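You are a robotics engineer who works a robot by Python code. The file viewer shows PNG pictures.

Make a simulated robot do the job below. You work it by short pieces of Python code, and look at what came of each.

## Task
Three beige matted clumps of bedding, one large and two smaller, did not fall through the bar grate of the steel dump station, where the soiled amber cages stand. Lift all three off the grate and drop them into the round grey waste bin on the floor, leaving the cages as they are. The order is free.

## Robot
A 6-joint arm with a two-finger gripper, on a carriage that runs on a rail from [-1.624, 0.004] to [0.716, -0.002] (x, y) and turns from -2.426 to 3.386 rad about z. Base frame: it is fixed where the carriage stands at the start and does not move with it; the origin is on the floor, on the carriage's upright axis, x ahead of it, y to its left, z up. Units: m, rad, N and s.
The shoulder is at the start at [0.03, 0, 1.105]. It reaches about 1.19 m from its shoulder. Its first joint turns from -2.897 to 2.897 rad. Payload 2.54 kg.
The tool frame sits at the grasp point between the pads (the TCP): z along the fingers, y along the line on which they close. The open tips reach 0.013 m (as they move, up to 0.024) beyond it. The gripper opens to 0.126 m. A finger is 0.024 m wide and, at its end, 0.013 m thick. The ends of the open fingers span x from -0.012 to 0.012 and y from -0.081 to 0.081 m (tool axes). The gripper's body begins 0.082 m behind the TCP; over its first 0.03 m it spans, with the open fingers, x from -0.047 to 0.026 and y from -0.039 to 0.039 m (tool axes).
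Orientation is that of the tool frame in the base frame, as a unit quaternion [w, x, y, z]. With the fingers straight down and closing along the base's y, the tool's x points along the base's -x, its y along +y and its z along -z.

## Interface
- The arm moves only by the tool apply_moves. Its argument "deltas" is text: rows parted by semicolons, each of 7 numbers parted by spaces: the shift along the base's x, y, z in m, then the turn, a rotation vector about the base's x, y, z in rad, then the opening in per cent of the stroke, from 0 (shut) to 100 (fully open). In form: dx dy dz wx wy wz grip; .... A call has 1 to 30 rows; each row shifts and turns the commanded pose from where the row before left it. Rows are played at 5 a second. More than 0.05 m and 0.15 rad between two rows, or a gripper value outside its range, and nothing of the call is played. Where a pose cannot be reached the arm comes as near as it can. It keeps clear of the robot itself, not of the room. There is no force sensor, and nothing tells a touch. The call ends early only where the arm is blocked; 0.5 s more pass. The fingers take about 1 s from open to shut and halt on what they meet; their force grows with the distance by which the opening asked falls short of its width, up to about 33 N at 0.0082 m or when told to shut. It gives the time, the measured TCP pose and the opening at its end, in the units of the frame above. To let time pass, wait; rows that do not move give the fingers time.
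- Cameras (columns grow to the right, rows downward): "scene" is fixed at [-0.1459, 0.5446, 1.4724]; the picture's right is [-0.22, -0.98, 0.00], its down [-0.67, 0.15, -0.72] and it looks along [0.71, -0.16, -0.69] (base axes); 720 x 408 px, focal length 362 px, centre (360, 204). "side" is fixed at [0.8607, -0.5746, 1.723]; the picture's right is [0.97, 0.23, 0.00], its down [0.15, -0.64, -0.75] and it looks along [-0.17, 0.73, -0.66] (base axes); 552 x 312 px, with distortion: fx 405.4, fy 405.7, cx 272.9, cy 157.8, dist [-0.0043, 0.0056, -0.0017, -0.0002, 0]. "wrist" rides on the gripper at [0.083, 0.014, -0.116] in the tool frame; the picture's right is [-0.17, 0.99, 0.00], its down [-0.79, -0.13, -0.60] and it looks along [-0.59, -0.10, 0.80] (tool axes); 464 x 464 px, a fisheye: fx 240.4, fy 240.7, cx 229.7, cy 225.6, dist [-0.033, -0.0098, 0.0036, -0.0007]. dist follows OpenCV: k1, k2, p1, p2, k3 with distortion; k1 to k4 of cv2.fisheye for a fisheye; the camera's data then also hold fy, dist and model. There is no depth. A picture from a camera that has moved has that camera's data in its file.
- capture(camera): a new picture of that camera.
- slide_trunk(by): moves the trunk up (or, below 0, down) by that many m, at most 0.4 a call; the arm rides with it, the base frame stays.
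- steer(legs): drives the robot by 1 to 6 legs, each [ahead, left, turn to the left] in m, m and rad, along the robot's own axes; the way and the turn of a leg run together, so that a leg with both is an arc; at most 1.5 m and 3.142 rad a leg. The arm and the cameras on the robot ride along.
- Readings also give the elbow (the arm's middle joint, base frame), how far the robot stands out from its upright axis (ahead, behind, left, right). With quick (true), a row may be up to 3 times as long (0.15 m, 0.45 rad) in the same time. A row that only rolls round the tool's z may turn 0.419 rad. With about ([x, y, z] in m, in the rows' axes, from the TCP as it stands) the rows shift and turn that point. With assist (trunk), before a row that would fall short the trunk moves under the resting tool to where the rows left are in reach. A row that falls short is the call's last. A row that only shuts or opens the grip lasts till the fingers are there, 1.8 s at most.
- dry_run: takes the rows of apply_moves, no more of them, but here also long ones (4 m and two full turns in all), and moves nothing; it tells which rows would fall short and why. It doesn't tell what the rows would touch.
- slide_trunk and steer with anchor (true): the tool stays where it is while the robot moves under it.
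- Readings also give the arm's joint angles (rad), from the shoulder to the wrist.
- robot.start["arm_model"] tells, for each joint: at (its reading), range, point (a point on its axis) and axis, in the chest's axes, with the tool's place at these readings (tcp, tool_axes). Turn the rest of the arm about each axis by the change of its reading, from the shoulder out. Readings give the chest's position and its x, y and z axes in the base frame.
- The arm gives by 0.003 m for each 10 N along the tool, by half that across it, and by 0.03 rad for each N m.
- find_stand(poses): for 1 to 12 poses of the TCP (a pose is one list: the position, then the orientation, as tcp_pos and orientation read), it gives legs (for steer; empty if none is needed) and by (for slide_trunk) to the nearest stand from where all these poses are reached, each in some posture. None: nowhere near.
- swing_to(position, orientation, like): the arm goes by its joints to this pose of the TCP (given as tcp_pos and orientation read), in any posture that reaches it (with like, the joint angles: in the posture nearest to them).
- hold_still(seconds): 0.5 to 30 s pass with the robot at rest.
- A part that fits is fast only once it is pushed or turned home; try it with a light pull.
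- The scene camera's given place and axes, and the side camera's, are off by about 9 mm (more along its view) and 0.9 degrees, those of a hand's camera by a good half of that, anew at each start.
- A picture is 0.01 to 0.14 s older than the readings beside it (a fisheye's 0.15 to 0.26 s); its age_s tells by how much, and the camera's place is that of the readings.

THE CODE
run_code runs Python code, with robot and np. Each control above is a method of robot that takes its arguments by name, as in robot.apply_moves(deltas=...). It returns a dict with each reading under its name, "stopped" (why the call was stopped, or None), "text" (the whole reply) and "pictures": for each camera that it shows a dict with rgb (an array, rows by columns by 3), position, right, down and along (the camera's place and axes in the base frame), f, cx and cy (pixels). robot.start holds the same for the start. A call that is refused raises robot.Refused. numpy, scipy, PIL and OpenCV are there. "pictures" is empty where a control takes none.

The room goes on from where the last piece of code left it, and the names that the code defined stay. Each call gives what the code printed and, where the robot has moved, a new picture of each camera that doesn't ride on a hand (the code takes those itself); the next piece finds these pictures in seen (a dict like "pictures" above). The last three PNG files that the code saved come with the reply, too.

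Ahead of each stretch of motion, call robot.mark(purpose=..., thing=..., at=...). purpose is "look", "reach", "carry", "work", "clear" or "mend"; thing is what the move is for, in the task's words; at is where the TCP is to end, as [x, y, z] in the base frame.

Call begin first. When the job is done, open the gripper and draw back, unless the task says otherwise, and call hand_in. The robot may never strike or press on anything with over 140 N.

Request:
begin()

```text
The code runs in /workdir/runs/start0.
time_s: 0.0
tcp_pos: [0.4518, 0.0281, 1.1144]
orientation: [0.0, -0.001, 1.0, 0.0]
gripper_width: 0.1249
joint angles: [-0.066, -0.087, 0.0, 2.075, 0.0, 1.571, 0.066]
elbow: [-0.0081, -0.0051, 1.5493]
trunk travel left (down, up): [-0.325, 0.165]
robot x, y, heading: [-0.0011, 0.0012, -0.002]
stands out: [0.947, 1.854, 0.351, 0.238]
chest position: [0.0011, -0.001, 1.1036]
chest axes: [[1.0, 0.0, 0.0], [0.0, 1.0, 0.0], [0.0, 0.0, 1.0]]
at 0 s; pictures: scene, side
```

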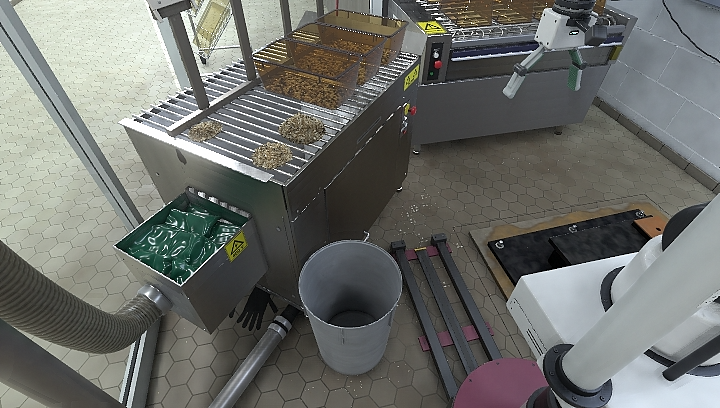

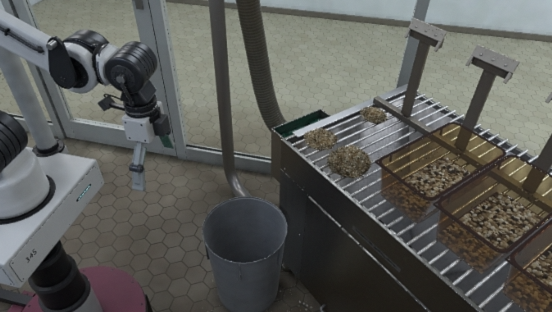

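```python
import numpy as np, cv2
from PIL import Image
s=robot.start
for k,v in s.items():
    if k not in('pictures','text'): print(k,v)
for c,p in s['pictures'].items():
    print(c,{k:v for k,v in p.items() if k!='rgb'})
    im=Image.fromarray(p['rgb']); im.save(f'{c}0.png')
sc=s['pictures']['scene']['rgb']; sd=s['pictures']['side']['rgb']
Image.fromarray(sc[60:240,110:410]).resize((1500,900),Image.BICUBIC).save('a.png')
Image.fromarray(sd[70:230,240:460]).resize((1320,960),Image.BICUBIC).save('b.png')
w=robot.capture(camera='wrist')
p=w['pictures']['wrist'];print({k:v for k,v in p.items() if k!='rgb'})
Image.fromarray(p['rgb']).resize((928,928),Image.BICUBIC).save('c.png')
```

```text
stopped None
time_s 0.0
tcp_pos [0.4518, 0.0281, 1.1144]
orientation [0.0, -0.001, 1.0, 0.0]
gripper_width 0.1249
joint angles [-0.066, -0.087, 0.0, 2.075, 0.0, 1.571, 0.066]
elbow [-0.0081, -0.0051, 1.5493]
trunk travel left (down, up) [-0.325, 0.165]
robot x, y, heading [-0.0011, 0.0012, -0.002]
stands out [0.947, 1.854, 0.351, 0.238]
chest position [0.0011, -0.001, 1.1036]
chest axes [[1.0, 0.0, 0.0], [0.0, 1.0, 0.0], [0.0, 0.0, 1.0]]
arm_model {'at': [-0.0665, -0.08762, 0.0, 2.0752, 0.0, 1.5708, 0.0665], 'range': [[-2.86234, 2.86234], [-0.90757, 1.46608], [0.0, 0.0], [0.48869, 2.9147], [-2.86234, 2.86234], [-2.00713, 2.00713], [-3.00197, 3.00197]], 'point': [[0.03, 0.0, -0.178], [0.03, 0.0, 0.0], [0.0183, -0.0008, 0.1336], [-0.009, -0.0026, 0.4455], [0.3516, 0.0214, 0.246], [0.4513, 0.028, 0.246], [0.4514, 0.028, 0.181]], 'axis': [[0.0, 0.0, -1.0], [0.0, 0.0, 0.0], [0.0, 0.0, 0.0], [0.0, 0.0, 0.0], [0.9978, 0.0664, 0.0], [-0.0664, 0.9978, 0.0], [0.0, 0.0, -1.0]], 'slides': [False, False, False, False, False, False, False], 'tcp': [0.4514, 0.028, 0.0103], 'tool_axes': [[-1.0, 0.0,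 0.0], [0.0, 1.0, 0.0], [0.0, 0.0, -1.0]]}
scene {'position': array([-0.1459,  0.5446,  1.4724]), 'right': array([-0.2195, -0.9756,  0.    ]), 'down': array([-0.6731,  0.1514, -0.7239]), 'along': array([ 0.7062, -0.1589, -0.6899]), 'f': 361.5, 'cx': 360.0, 'cy': 204.0, 'age_s': 0.034}
wrist {'position': array([0.3687, 0.0404, 1.2318]), 'right': array([ 1.664e-01,  9.861e-01, -5.000e-04]), 'down': array([ 0.7902, -0.1331,  0.5982]), 'along': array([ 0.5898, -0.0999, -0.8013]), 'f': 240.4, 'cx': 229.7, 'cy': 225.6, 'fy': 240.7, 'dist': array([-0.033 , -0.0098,  0.0036, -0.0007]), 'model': 'fisheye', 'age_s': 0.218}
side {'position': array([ 0.8607, -0.5746,  1.723 ]), 'right': array([0.9739, 0.2269, 0.    ]), 'down': array([ 0.1493, -0.6409, -0.753 ]), 'along': array([-0.1708,  0.7333, -0.6581]), 'f': 405.4, 'cx': 272.9, 'cy': 157.8, 'fy': 405.7, 'dist': array([-0.0043,  0.0056, -0.0017, -0.0002,  0.    ]), 'model': 'radial', 'age_s': 0.047}
{'position': array([0.3687, 0.0404, 1.2318]), 'right': array([ 1.664e-01,  9.861e-01, -5.000e-04]), 'down': array([ 0.7902, -0.1331,  0.5982]), 'along': array([ 0.5898, -0.0999, -0.8013]), 'f': 240.4, 'cx': 229.7, 'cy': 225.6, 'fy': 240.7, 'dist': array([-0.033 , -0.0098,  0.0036, -0.0007]), 'model': 'fisheye', 'age_s': 0.218}
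at 0 s; pictures: a.png, b.png, c.png
```

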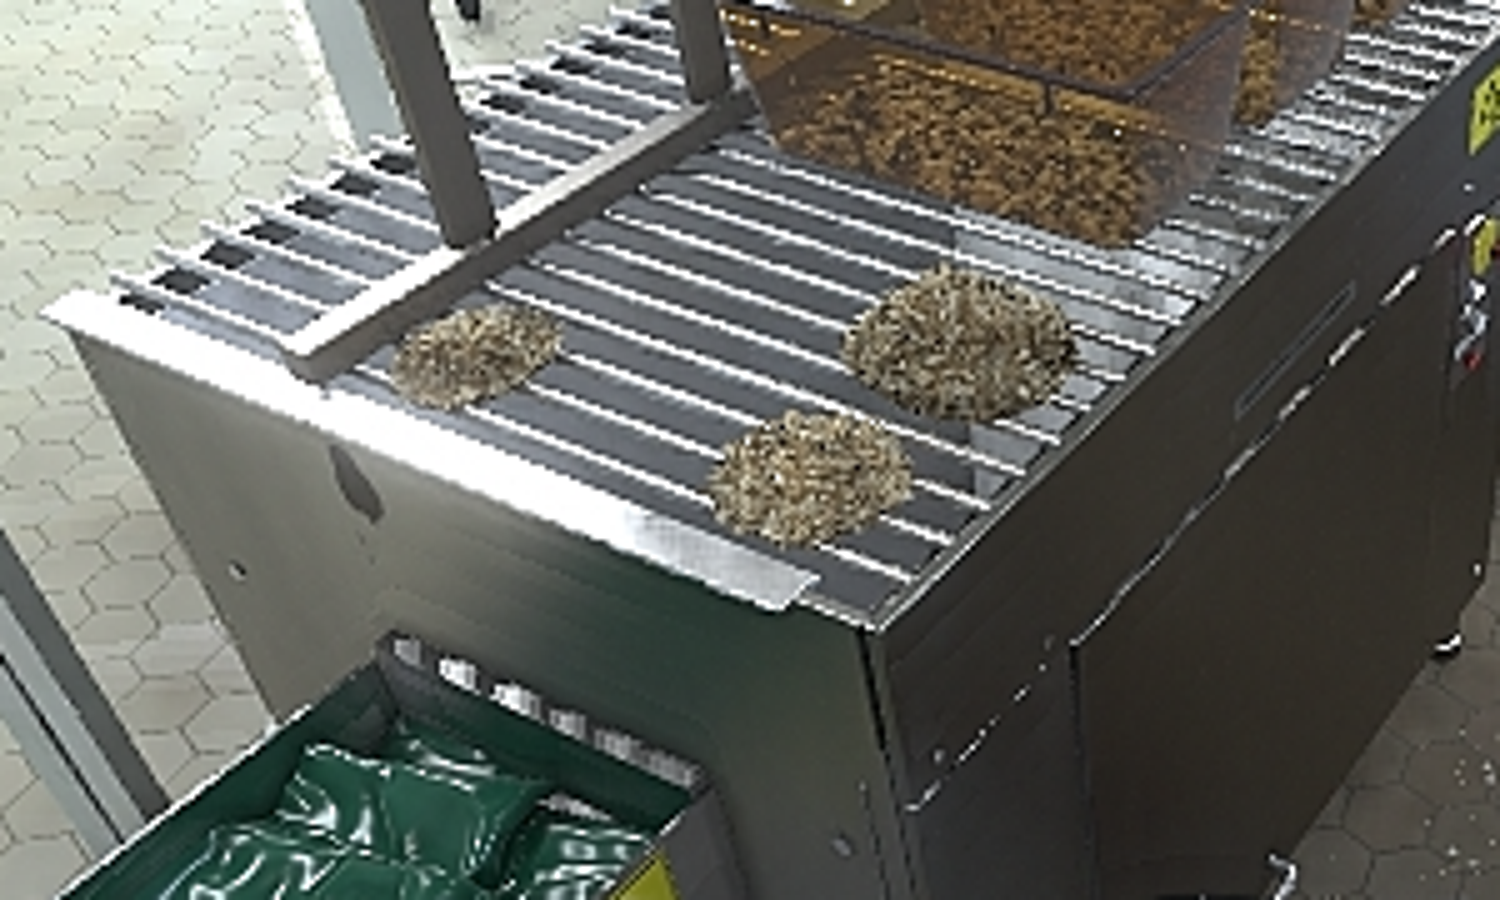

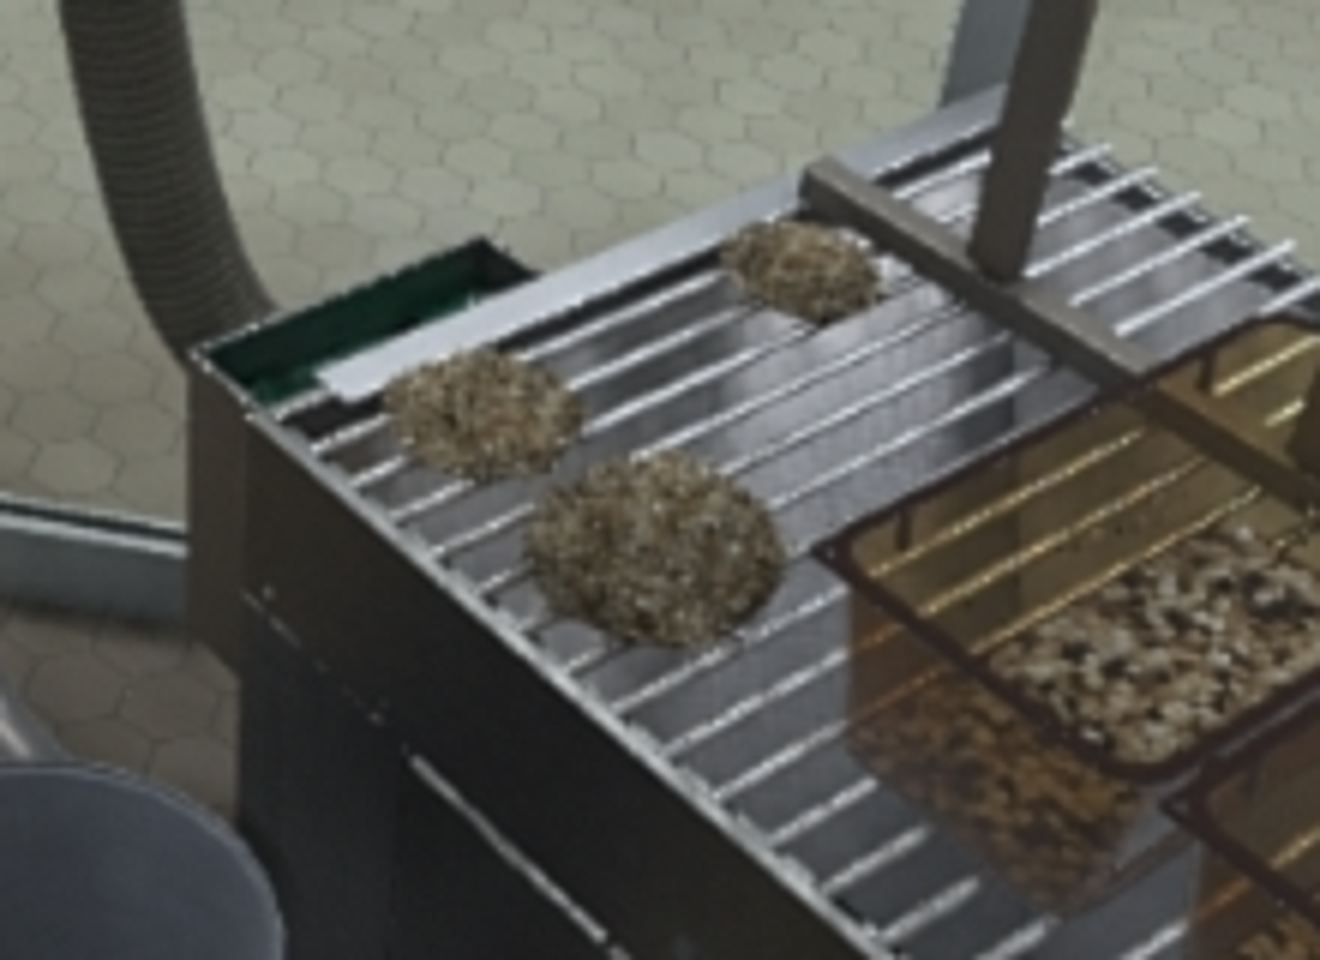

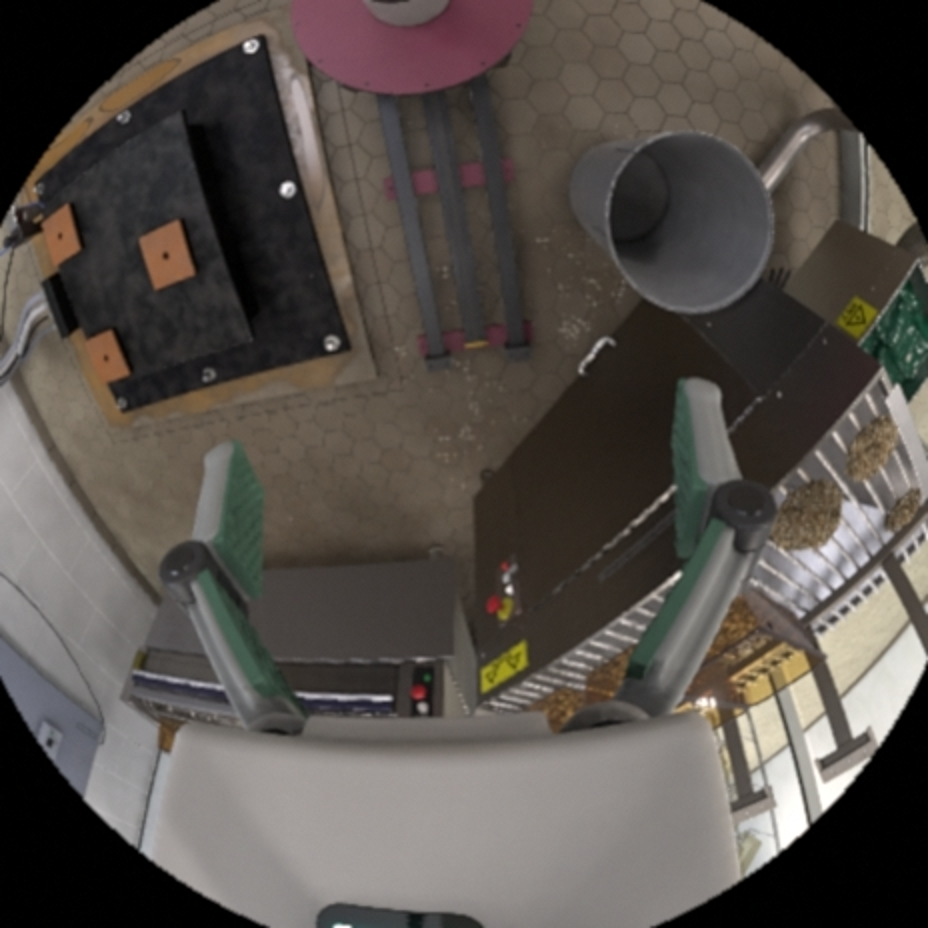

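```python
P0=dict(s['pictures']);P0['wrist']=w['pictures']['wrist']
def axes(p): return np.array([p['right'],p['down'],p['along']]).T
def Kof(p): return np.array([[p['f'],0,p['cx']],[0,p.get('fy',p['f']),p['cy']],[0,0,1.]])
def ray(p,u,v):
    pt=np.array([[[u,v]]],float)
    if p.get('model')=='fisheye':
        x=(u-p['cx'])/p['f'];y=(v-p['cy'])/p['fy'];td=np.hypot(x,y);k=p['dist'];t=td
        for i in range(30):
            t=td/(1+k[0]*t**2+k[1]*t**4+k[2]*t**6+k[3]*t**8)
        d=np.array([np.sin(t)*x/max(td,1e-9),np.sin(t)*y/max(td,1e-9),np.cos(t)])
    else:
        x,y=cv2.undistortPoints(pt,Kof(p),np.array(p.get('dist',np.zeros(5)),float))[0,0]
        d=np.array([x,y,1.])
    d=axes(p)@d
    return np.array(p['position']),d/np.linalg.norm(d)
def proj(p,X):
    X=np.atleast_2d(X);c=(X-p['position'])@axes(p)
    if p.get('model')=='fisheye':
        r=np.hypot(c[:,0],c[:,1]);t=np.arctan2(r,c[:,2]);k=p['dist']
        td=t*(1+k[0]*t**2+k[1]*t**4+k[2]*t**6+k[3]*t**8)
        return np.c_[p['cx']+p['f']*td*c[:,0]/r,p['cy']+p['fy']*td*c[:,1]/r]
    return cv2.projectPoints(c.reshape(-1,1,3),np.zeros(3),np.zeros(3),Kof(p),np.array(p.get('dist',np.zeros(5)),float))[0][:,0]
def tri(rs):
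    A=np.zeros((3,3));b=np.zeros(3)
    for o,d in rs:
        M=np.eye(3)-np.outer(d,d);A+=M;b+=M@o
    X=np.linalg.solve(A,b)
    return X,[round(float(np.linalg.norm(np.cross(X-o,d))),4) for o,d in rs]
def onz(p,u,v,z):
    o,d=ray(p,u,v);return o+d*(z-o[2])/d[2]
np.set_printoptions(precision=4,suppress=True)
a=lambda x,y:(110+x/5-.5,60+y/5-.5)
b=lambda x,y:(240+x/6-.5,70+y/6-.5)
c=lambda x,y:(x/2-.5,y/2-.5)
pts={'large':(a(960,345),b(655,550),c(807,514)),'med':(a(810,478),b(482,413),c(872,448)),'small':(a(477,357),b(803,270),c(903,510)),
'corner':(a(875,630),b(250,412),c(882,368)),'barend':(a(300,358),b(805,170),None),'cagecorner':(a(1135,98),b(815,548),None),'lipcorner':(a(778,610),b(315,375),None)}
for k,v in pts.items():
    rs=[ray(P0[n],*q) for n,q in zip(['scene','side','wrist'],v) if q]
    print(k,tri(rs[:2]),tri(rs))
Image.fromarray(sc[220:390,280:430]).resize((900,1020),Image.BICUBIC).save('a.png')
Image.fromarray(sd[180:312,180:320]).resize((980,924),Image.BICUBIC).save('b.png')
Image.fromarray(P0['wrist']['rgb'][40:330,270:464]).resize((776,1160),Image.BICUBIC).save('c.png')
```

```text
large (array([0.8864, 0.4948, 0.8237]), [0.0194, 0.0194]) (array([0.8841, 0.4967, 0.8212]), [0.0212, 0.0179, 0.0054])
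med (array([0.7718, 0.5997, 0.8176]), [0.0165, 0.0165]) (array([0.7701, 0.6008, 0.8181]), [0.0163, 0.0169, 0.0027])
small (array([0.9543, 0.8055, 0.8151]), [0.0191, 0.0191]) (array([0.9529, 0.8061, 0.8166]), [0.018, 0.0203, 0.003])
corner (array([0.6333, 0.5731, 0.8109]), [0.0142, 0.0142]) (array([0.6327, 0.5735, 0.8115]), [0.0138, 0.0145, 0.0012])
barend (array([0.9489, 0.9077, 0.8298]), [0.021, 0.021]) (array([0.9489, 0.9077, 0.8298]), [0.021, 0.021])
cagecorner (array([0.9577, 0.3637, 0.949 ]), [0.0156, 0.0156]) (array([0.9577, 0.3637, 0.949 ]), [0.0156, 0.0156])
lipcorner (array([0.6641, 0.6244, 0.8081]), [0.0156, 0.0156]) (array([0.6641, 0.6244, 0.8081]), [0.0156, 0.0156])
at 0 s; pictures: a.png, b.png, c.png
```

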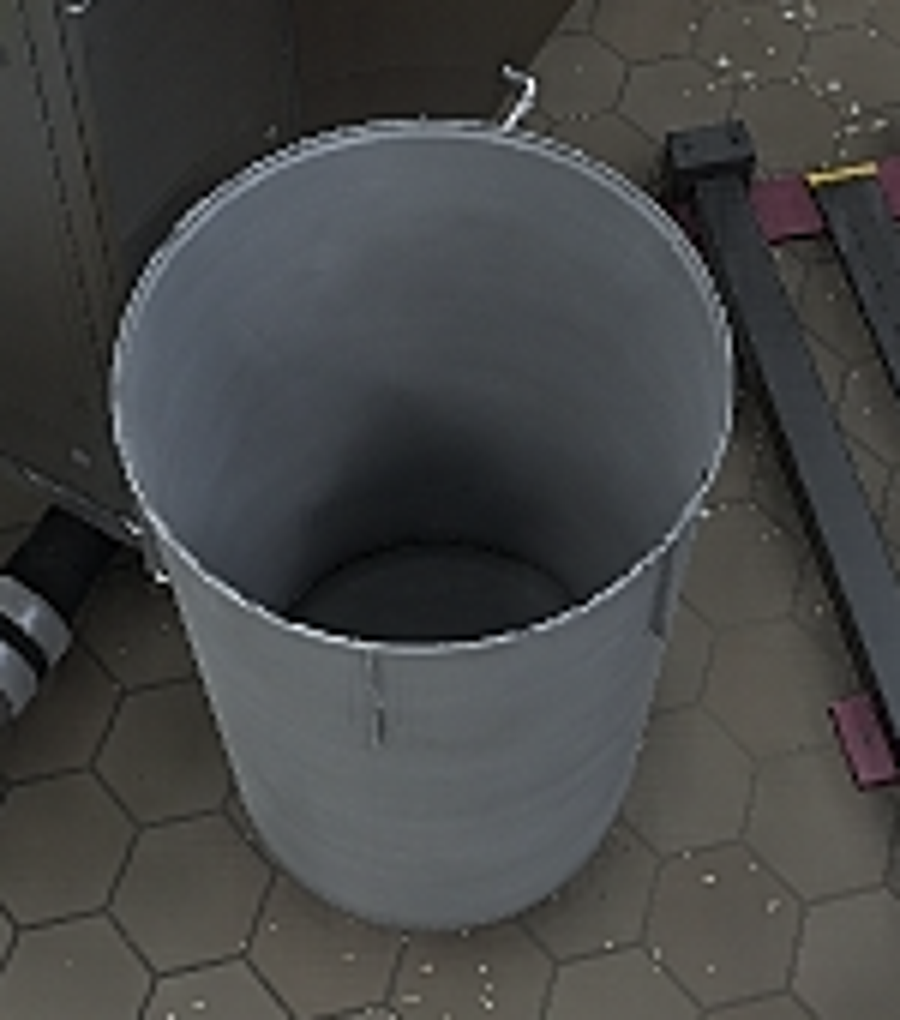

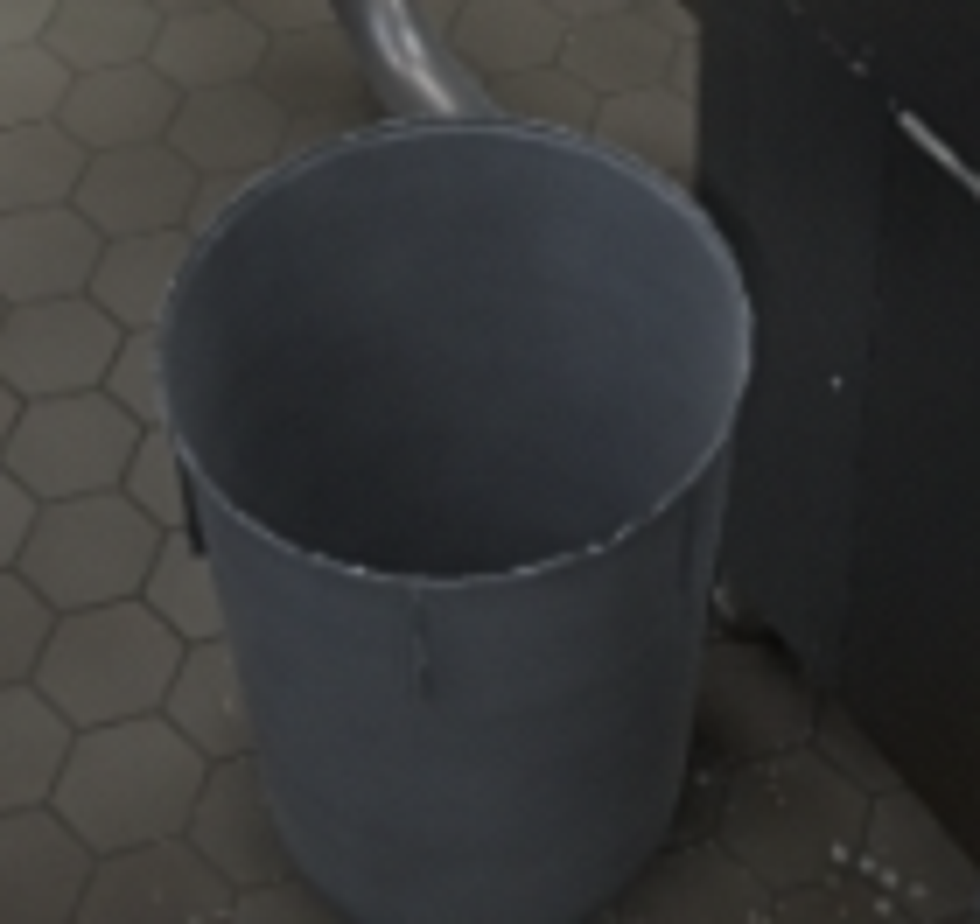

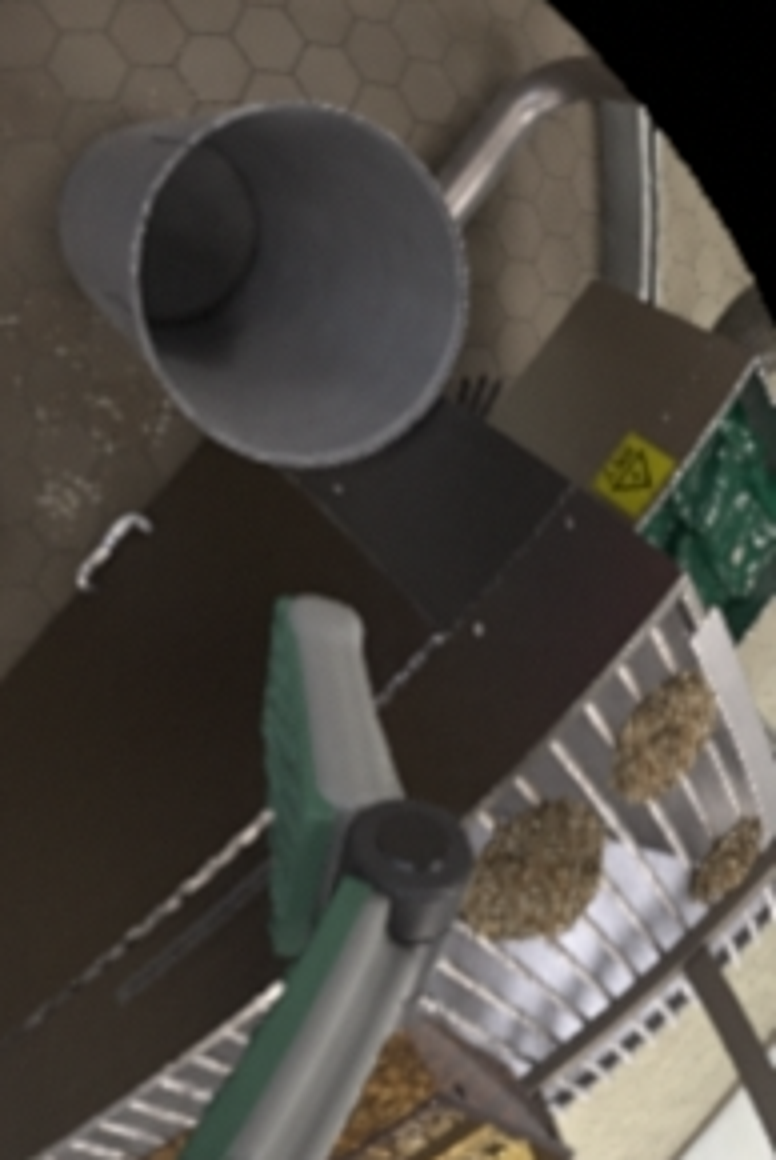

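```python
def crop(rgb,x0,y0,x1,y1,k,name,gamma=1,grid=10):
    im=Image.fromarray((255*(rgb[y0:y1,x0:x1]/255.)**gamma).astype('uint8')).resize(((x1-x0)*k,(y1-y0)*k),Image.BICUBIC)
    im=np.array(im)
    if grid:
        for x in range((x0//grid+1)*grid,x1,grid):
            X=int((x-x0+.5)*k);cv2.line(im,(X,0),(X,8),(255,255,0),1);cv2.putText(im,str(x),(X-12,20),0,.35,(255,255,0),1)
        for y in range((y0//grid+1)*grid,y1,grid):
            Y=int((y-y0+.5)*k);cv2.line(im,(0,Y),(8,Y),(255,255,0),1);cv2.putText(im,str(y),(10,Y+4),0,.35,(255,255,0),1)
    if name: Image.fromarray(im).save(name)
    return im
def mark(im,uv,x0,y0,k,col=(255,0,0)):
    for u,v in np.atleast_2d(uv):
        cv2.drawMarker(im,(int((u-x0+.5)*k),int((v-y0+.5)*k)),col,cv2.MARKER_CROSS,10,1)
T=np.array(s['tcp_pos'])
tips=np.array([T+[dx,dy,-0.013] for dx in(-.012,.012) for dy in (-.081,-.063,.063,.081)])
im=crop(sc,485,0,635,115,8,None);mark(im,proj(P0['scene'],tips),485,0,8);Image.fromarray(im).save('a.png')
im=crop(sd,90,90,200,205,8,None,.7);mark(im,proj(P0['side'],tips),90,90,8);Image.fromarray(im).save('b.png')
im=crop(P0['wrist']['rgb'],60,150,420,380,4,None,.8,20);mark(im,proj(P0['wrist'],tips),60,150,4);Image.fromarray(im).save('c.png')
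```

```text
at 0 s; pictures: a.png, b.png, c.png
```

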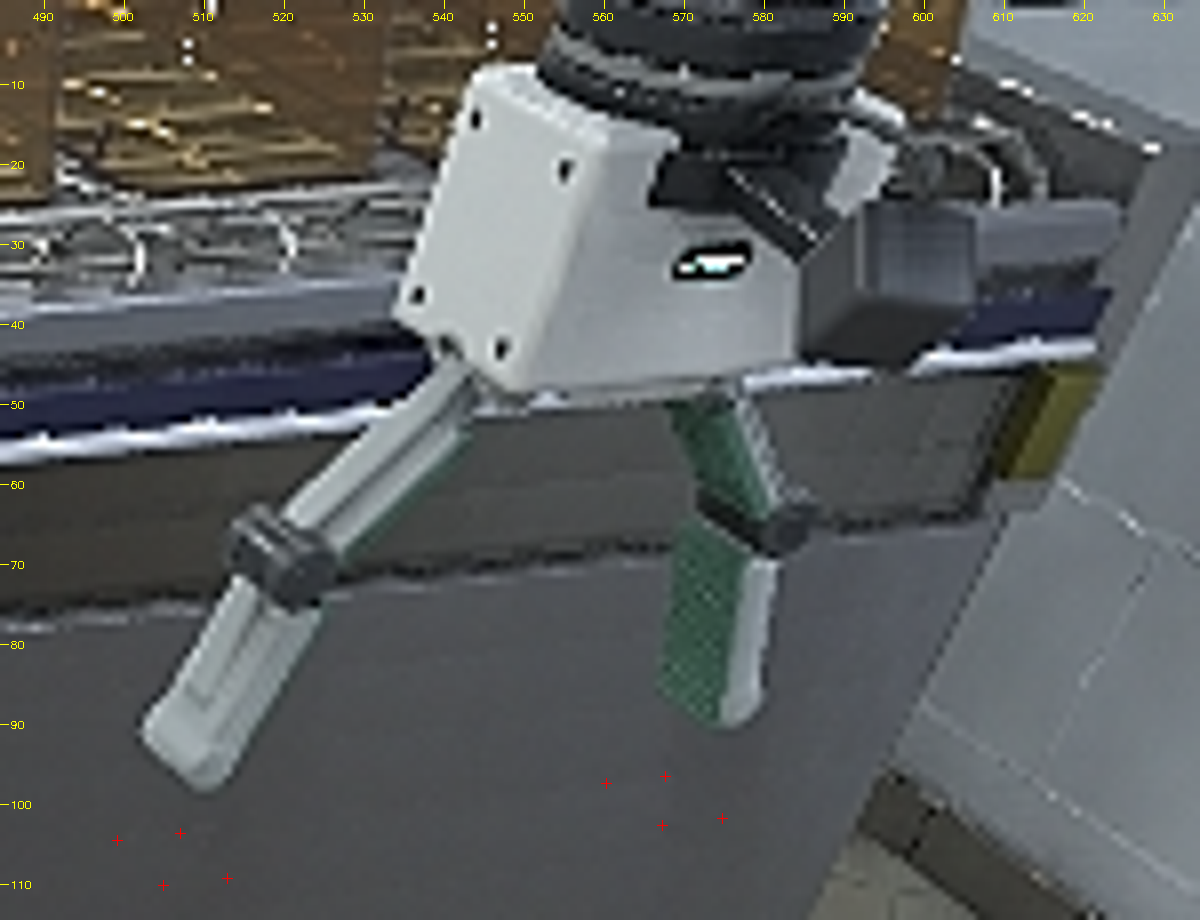

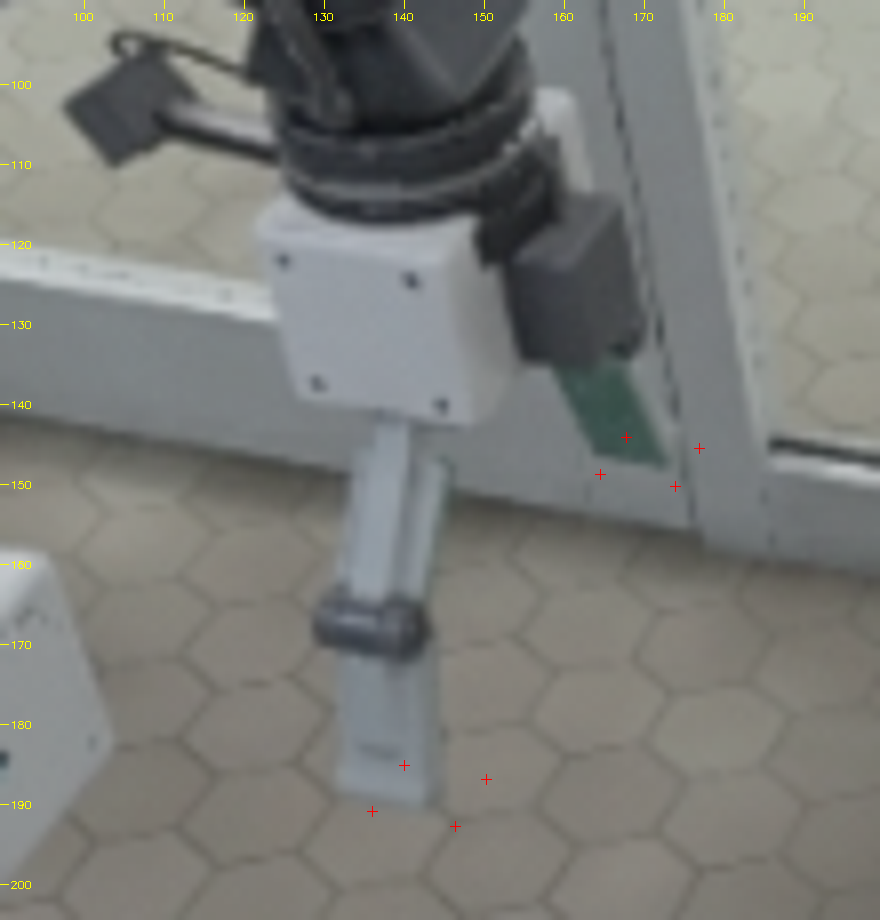

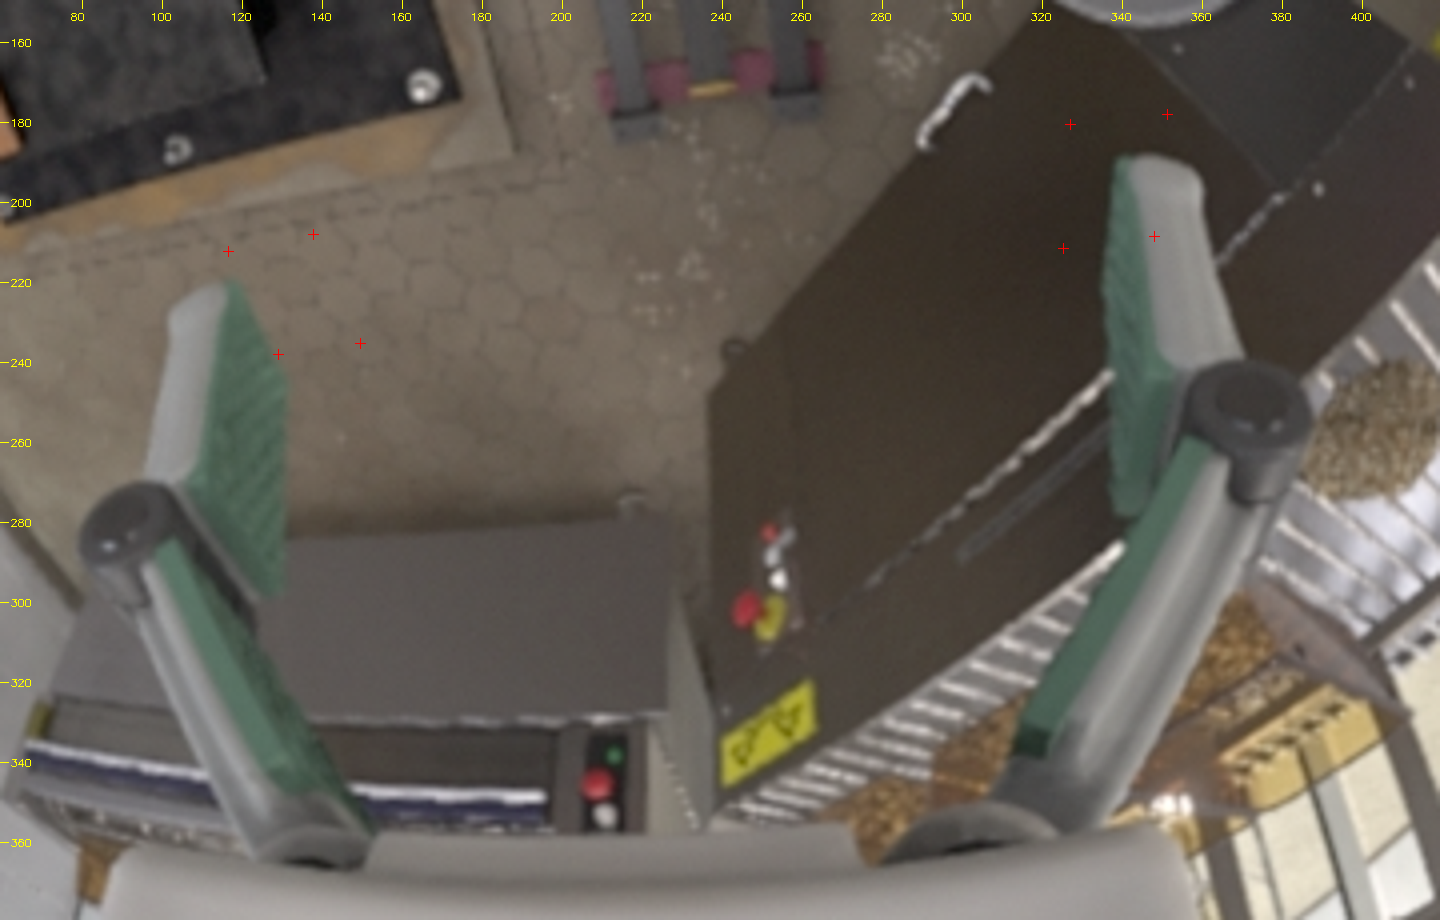

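```python
from scipy.optimize import least_squares
from scipy.spatial.transform import Rotation as R
def adj(p,x):
    q=dict(p);A=axes(p);q['position']=p['position']+A@x[:3];B=A@R.from_rotvec(x[3:]).as_matrix()
    q['right'],q['down'],q['along']=B.T;return q
A2=lambda x,y:(280+x/6-.5,220+y/6-.5)
B2=lambda x,y:(180+x/7-.5,180+y/7-.5)
C2=lambda x,y:(270+x/4-.5,40+y/4-.5)
obs={'large':(a(960,345),b(655,550),C2(533,868)),'med':(a(810,478),b(482,413),C2(662,737)),'small':(a(477,357),b(803,270),C2(728,860)),
'corner':(a(875,630),b(250,412),C2(683,577)),'barend':(a(300,358),b(805,170),None),'lipcorner':(a(778,610),b(315,375),C2(716,608)),'lip2':(a(818,577),b(345,398),C2(693,640)),
'yellow':(A2(842,175),None,(237.5,172)),'wred':((437.5,65),None,(208.8,345.5)),'bolt':((500,244),None,(165.5,171)),'bolt2':((640,213),None,(61,201)),
'screw':(a(938,757),B2(858,67),C2(570,522)),'screw2':(a(1050,640),b(378,716),C2(478,629)),'screw3':(A2(270,133),B2(837,382),C2(338,488)),
'boxc':((209.5,333),None,C2(597,281)),'doorc':(a(1075,645),b(413,760),C2(437,637))}
rim={'scene':[A2(*q) for q in [(113,390),(150,265),(250,165),(420,120),(580,160),(690,255),(732,380),(700,505),(600,600),(430,648),(280,618),(160,530)]],
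'side':[B2(*q) for q in [(160,340),(200,240),(300,155),(450,117),(600,140),(705,210),(753,330),(715,445),(610,540),(440,583),(300,550),(195,470)]],
'wrist':[C2(*q) for q in [(133,270),(160,175),(220,118),(300,101),(390,135),(450,215),(467,300),(440,390),(380,445),(300,467),(220,440),(160,370)]]}
bot={'scene':[A2(*q) for q in [(270,860),(340,912),(430,932),(520,912),(600,850)]],'wrist':[C2(*q) for q in [(58,230),(75,170),(75,280)]]}
fing=[('scene',(1,1,1),(502,91)),('scene',(-1,1,1),(510,98.5)),('scene',(1,-1,0),(567,85.5)),('scene',(-1,-1,0),(574,90)),
('side',(-1,1,0),(163.8,146.3)),('side',(1,1,0),(173,147.7)),('side',(-1,-1,1),(131.8,188.8)),('side',(1,-1,1),(143,190.5)),
('wrist',(-1,1,0),(339,189)),('wrist',(-1,-1,0),(117,220)),('wrist',(1,-1,0),(131,246))]
names=['scene','side','wrist'];keys=list(obs)
X0=[tri([ray(P0[n],*q) for n,q in zip(names,obs[k]) if q])[0] for k in keys]
def res(x,show=False):
    C={n:adj(P0[n],x[6*i:6*i+6]) for i,n in enumerate(names)}
    r=[]
    for i,n in enumerate(names):
        f=.55 if n=='wrist' else 1
        r+=list(x[6*i:6*i+6]/(f*np.array([.006,.006,.012,.01,.01,.01])))
    cx,cy,cz,rr,rb,tz,ti=x[18:25]
    r+=[(tz-.013)/.004,(ti-.066)/.003]
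    for j,k in enumerate(keys):
        X=x[25+3*j:28+3*j]
        for n,q in zip(names,obs[k]):
            if q:
                e=proj(C[n],X)[0]-q;r+=list(e/(1.5 if j<3 else .8))
                if show:print(k,n,X,e)
    for D,z,ra in((rim,cz,rr),(bot,0,rb)):
      for n in D:
        for q in D[n]:
            X=onz(C[n],*q,z);r.append((np.hypot(X[0]-cx,X[1]-cy)-ra)/.004)
    for n,(sx,sy,o),q in fing:
        X=T+[.011*sx,sy*(.079 if o else ti),-tz];e=proj(C[n],X)[0]-q;r+=list(e/(2.5 if n=='wrist' else 1.2))
        if show:print(n,e)
    return np.array(r)
x0=np.r_[np.zeros(18),.45,.42,.5,.16,.12,.013,.066,np.ravel(X0)]
sol=least_squares(res,x0,loss='soft_l1');res(sol.x,True)
print(sol.x[:18].reshape(3,6),sol.x[18:25],sol.cost)
CAM={n:sol.x[6*i:6*i+6] for i,n in enumerate(names)}
C0={n:adj(P0[n],CAM[n]) for n in names}
```

```text
large scene [0.8847 0.5053 0.8098] [0.328  1.2648]
large side [0.8847 0.5053 0.8098] [0.0111 0.1683]
large wrist [0.8847 0.5053 0.8098] [0.7331 1.2767]
med scene [0.7701 0.6088 0.8079] [0.1253 0.148 ]
med side [0.7701 0.6088 0.8079] [0.0641 0.3834]
med wrist [0.7701 0.6088 0.8079] [0.5724 0.1859]
small scene [0.9525 0.8151 0.8072] [-0.3138 -0.1059]
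small side [0.9525 0.8151 0.8072] [-0.4122  0.2125]
small wrist [0.9525 0.8151 0.8072] [-0.3569  0.2795]
corner scene [0.632  0.5815 0.8018] [ 0.1353 -0.1834]
corner side [0.632  0.5815 0.8018] [0.3599 0.6039]
corner wrist [0.632  0.5815 0.8018] [ 0.8051 -0.3486]
barend scene [0.9482 0.9169 0.8232] [0.0549 0.0752]
barend side [0.9482 0.9169 0.8232] [ 0.0578 -0.1173]
lipcorner scene [0.6612 0.6335 0.801 ] [ 0.0088 -0.037 ]
lipcorner side [0.6612 0.6335 0.801 ] [ 0.0587 -0.1318]
lipcorner wrist [0.6612 0.6335 0.801 ] [-0.1125 -0.0929]
lip2 scene [0.6845 0.6103 0.8032] [-0.1536 -0.4287]
lip2 side [0.6845 0.6103 0.8032] [-0.017   0.1589]
lip2 wrist [0.6845 0.6103 0.8032] [-0.0927 -0.358 ]
yellow scene [ 0.9041 -0.0064  0.0206] [0.2373 0.1925]
yellow wrist [ 0.9041 -0.0064  0.0206] [0.2422 0.2381]
wred scene [ 1.6373 -0.2905  0.6301] [-0.032 -0.333]
wred wrist [ 1.6373 -0.2905  0.6301] [-0.0124 -0.4213]
bolt scene [ 0.8026 -0.3777  0.0797] [0.1673 0.0709]
bolt wrist [ 0.8026 -0.3777  0.0797] [0.189  0.1088]
bolt2 scene [ 0.8134 -1.1761  0.1051] [-0.199   0.0659]
bolt2 wrist [ 0.8134 -1.1761  0.1051] [-0.4072  0.0239]
screw scene [0.723  0.5626 0.6008] [-0.0868  0.9631]
screw side [0.723  0.5626 0.6008] [-0.3443 -3.6678]
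screw wrist [0.723  0.5626 0.6008] [-15.3461   8.8552]
screw2 scene [0.7395 0.4776 0.678 ] [0.311  0.1409]
screw2 side [0.7395 0.4776 0.678 ] [ 0.754 -1.883]
screw2 wrist [0.7395 0.4776 0.678 ] [-0.4335 -0.3721]
screw3 scene [0.7391 0.4804 0.4034] [0.1792 0.1079]
screw3 side [0.7391 0.4804 0.4034] [ 0.1259 -0.0172]
screw3 wrist [0.7391 0.4804 0.4034] [0.1566 0.0078]
boxc scene [0.5147 0.9117 0.3085] [-0.1752 -0.2361]
boxc wrist [0.5147 0.9117 0.3085] [-0.2566 -0.3418]
doorc scene [0.7629 0.4603 0.6506] [ 0.0366 -0.1124]
doorc side [0.7629 0.4603 0.6506] [-0.0558  0.4452]
doorc wrist [0.7629 0.4603 0.6506] [ 0.4376 -0.0186]
scene [0.95   1.5938]
scene [-1.601  -0.7337]
scene [ 0.1267 -0.3712]
scene [-0.2869 -0.0144]
side [-0.464 -0.091]
side [-1.0984 -0.0568]
side [1.4445 0.2237]
side [-0.2248  0.3278]
wrist [0.4415 0.3632]
wrist [ 1.186 -0.081]
wrist [-0.1839 -0.6727]
[[-0.0016  0.0019  0.0072 -0.0174  0.0028  0.0009]
 [ 0.0011  0.001  -0.0019  0.008   0.005  -0.0115]
 [ 0.0042 -0.002   0.0055  0.0019 -0.002  -0.0064]] [0.5238 0.427  0.4505 0.1697 0.14   0.0053 0.0696] 50.08448331184212
at 0 s; pictures: none, as the robot has not moved
```

```python
def ortho(p,z,x0,x1,y0,y1,res=0.0006,gamma=.8,step=.05):
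    xs=np.arange(x0,x1,res);ys=np.arange(y1,y0,-res)
    X,Y=np.meshgrid(xs,ys);uv=proj(p,np.c_[X.ravel(),Y.ravel(),np.full(X.size,z)]).astype('f4').reshape(*X.shape,2)
    im=cv2.remap((255*(p['rgb']/255.)**gamma).astype('uint8'),uv[...,0],uv[...,1],cv2.INTER_CUBIC)
    for x in np.arange(np.ceil(x0/step)*step,x1,step):
        cv2.putText(im,f'{x:.2f}',(int((x-x0)/res)-14,12),0,.4,(255,255,0),1)
        for y in np.arange(np.ceil(y0/step)*step,y1,step):
            cv2.drawMarker(im,(int((x-x0)/res),int((y1-y)/res)),(255,0,0),cv2.MARKER_CROSS,7,1)
    for y in np.arange(np.ceil(y0/step)*step,y1,step): cv2.putText(im,f'{y:.2f}',(0,int((y1-y)/res)+4),0,.4,(255,255,0),1)
    return im
for n,f in zip(names,'abc'):
    Image.fromarray(ortho(C0[n],.807,.58,1.2,.33,1.0)).save(f+'.png')
def T3(*q): return tri([ray(C0[n],*u) for n,u in zip(names,q) if u])
print('cage',T3(a(1135,98),b(815,548)),T3(a(730,5),b(1265,318)))
print('post base',T3(a(470,243),b(995,280)))
```

```text
cage (array([0.9573, 0.3731, 0.9371]), [0.0021, 0.0021]) (array([1.1905, 0.6286, 0.9313]), [0.009, 0.009])
post base (array([1.0768, 0.8227, 0.819 ]), [0.0025, 0.0025])
at 0 s; pictures: a.png, b.png, c.png
```

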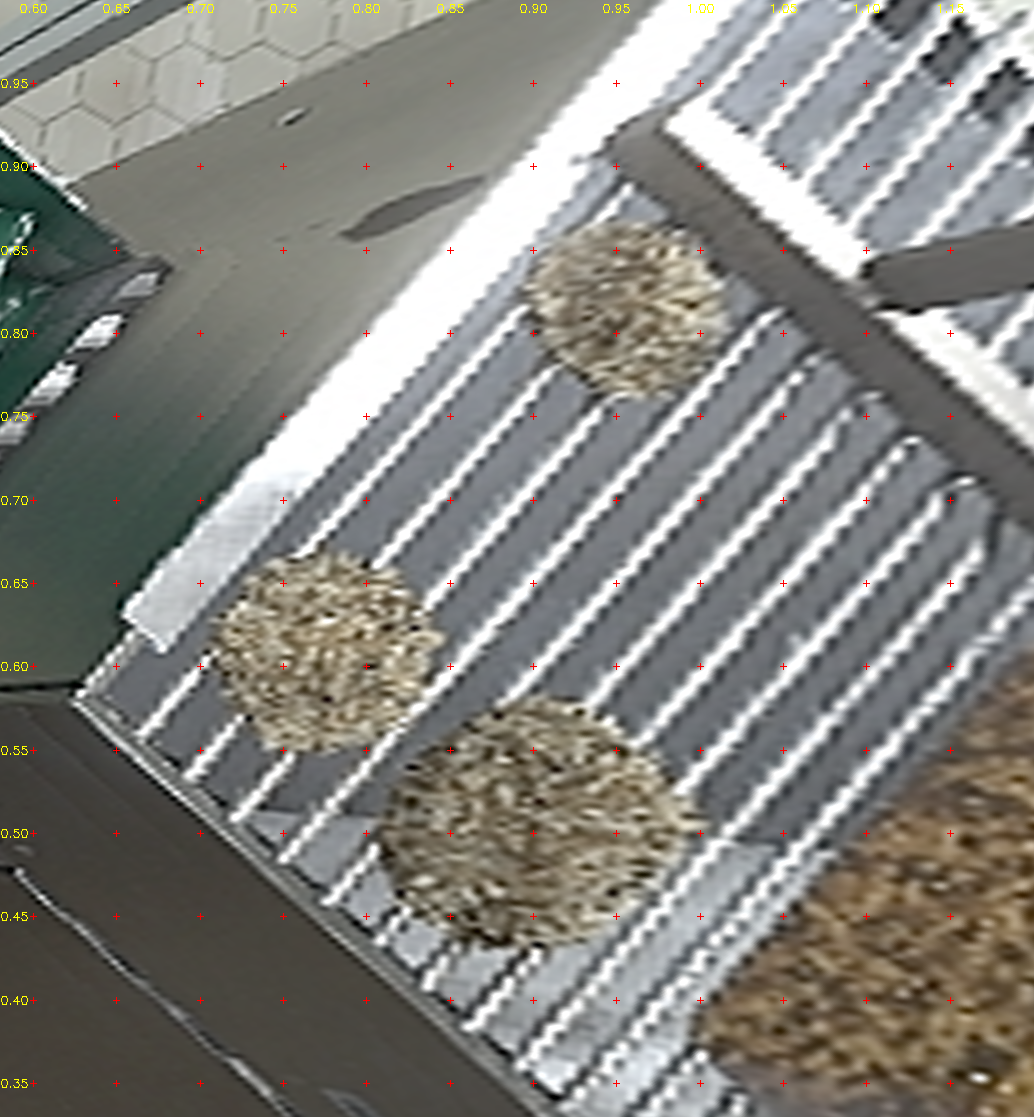

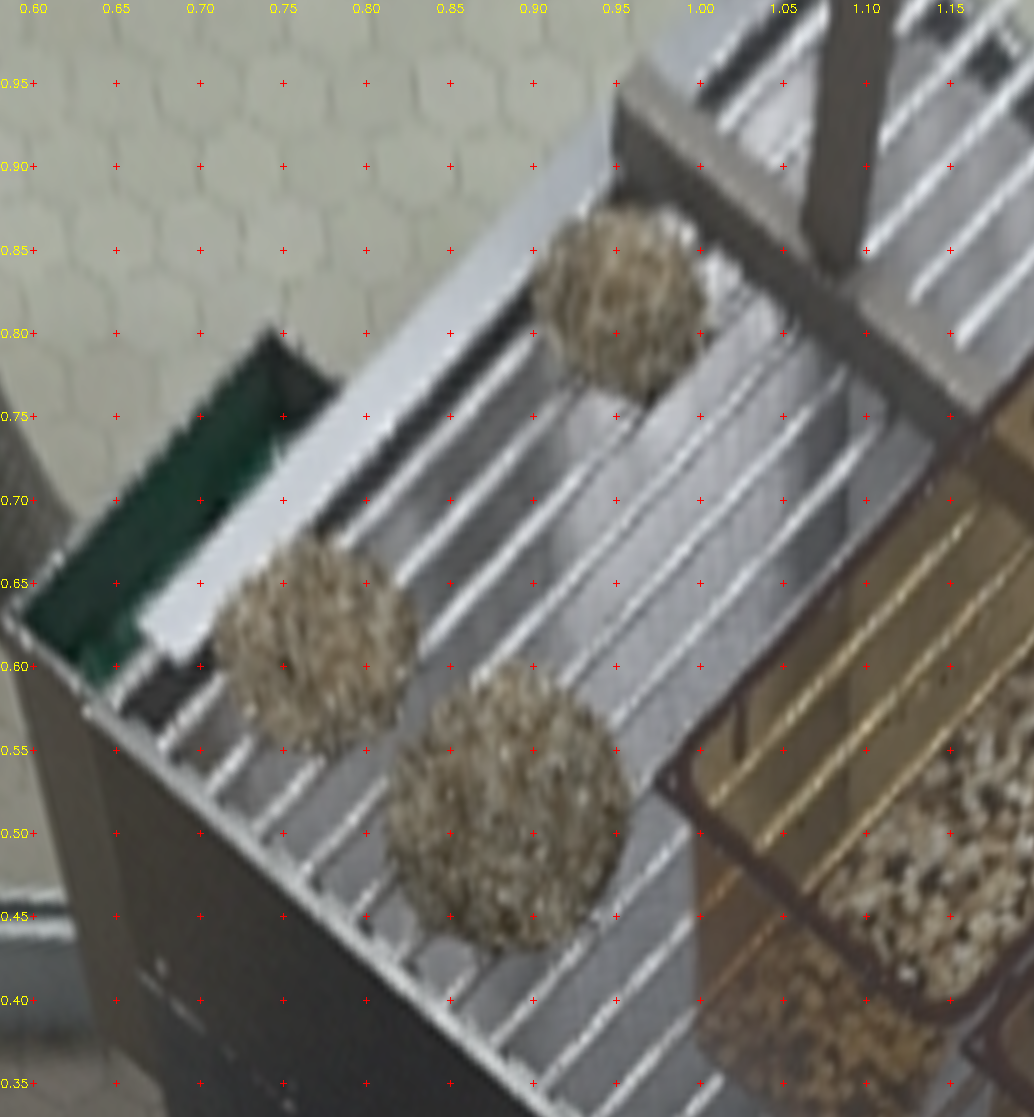

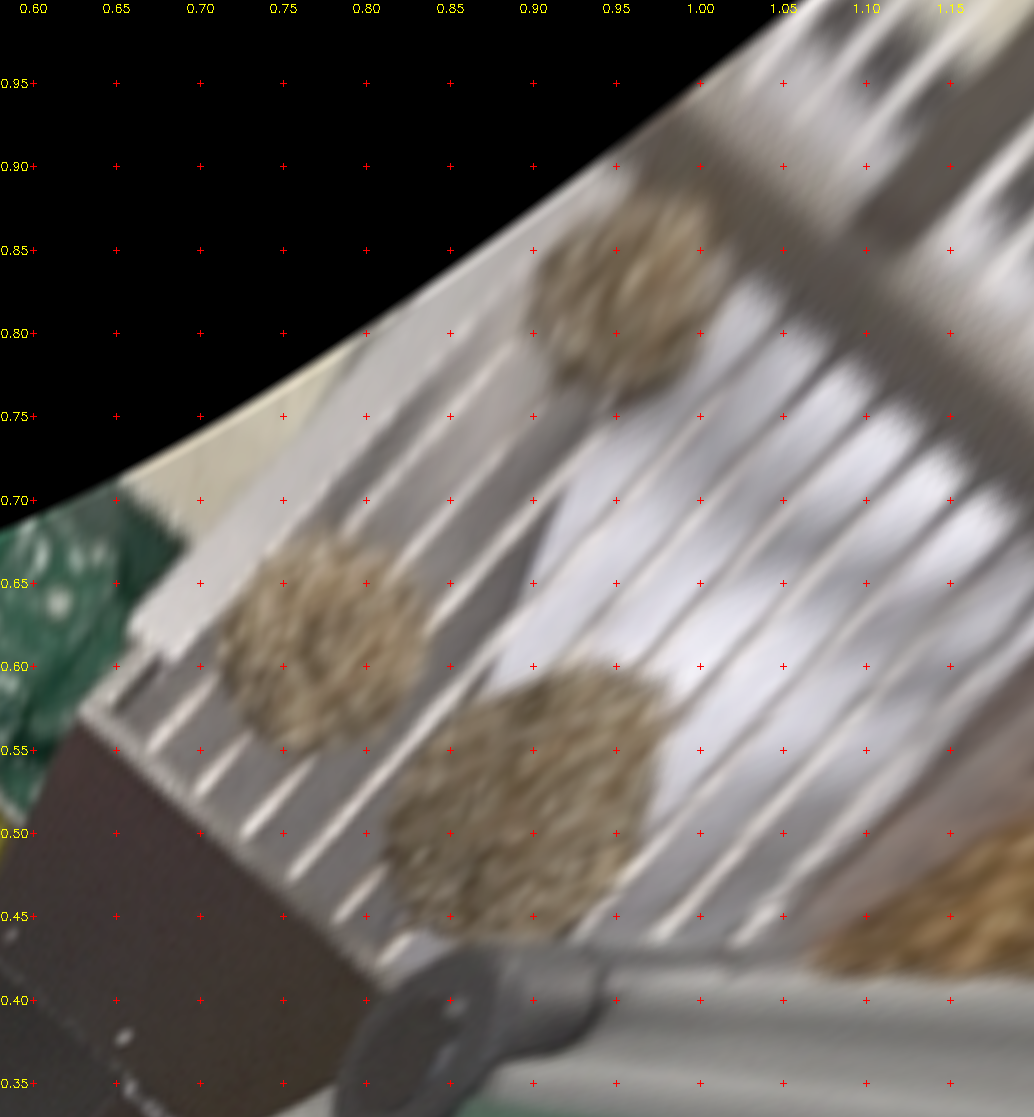

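```python
crop(sc,130,0,280,130,8,'a.png')
crop(sd,360,0,552,140,7,'b.png',.7)
im1=crop(sd,0,0,220,312,4,None,.7,20);im2=crop(sc,440,170,720,408,4,None,.9,20)
im=np.zeros((1248,880+1120,3),'uint8');im[:,:880]=im1;im[:952,880:]=im2;Image.fromarray(im).save('c.png')
```

```text
at 0 s; pictures: a.png, b.png, c.png
```

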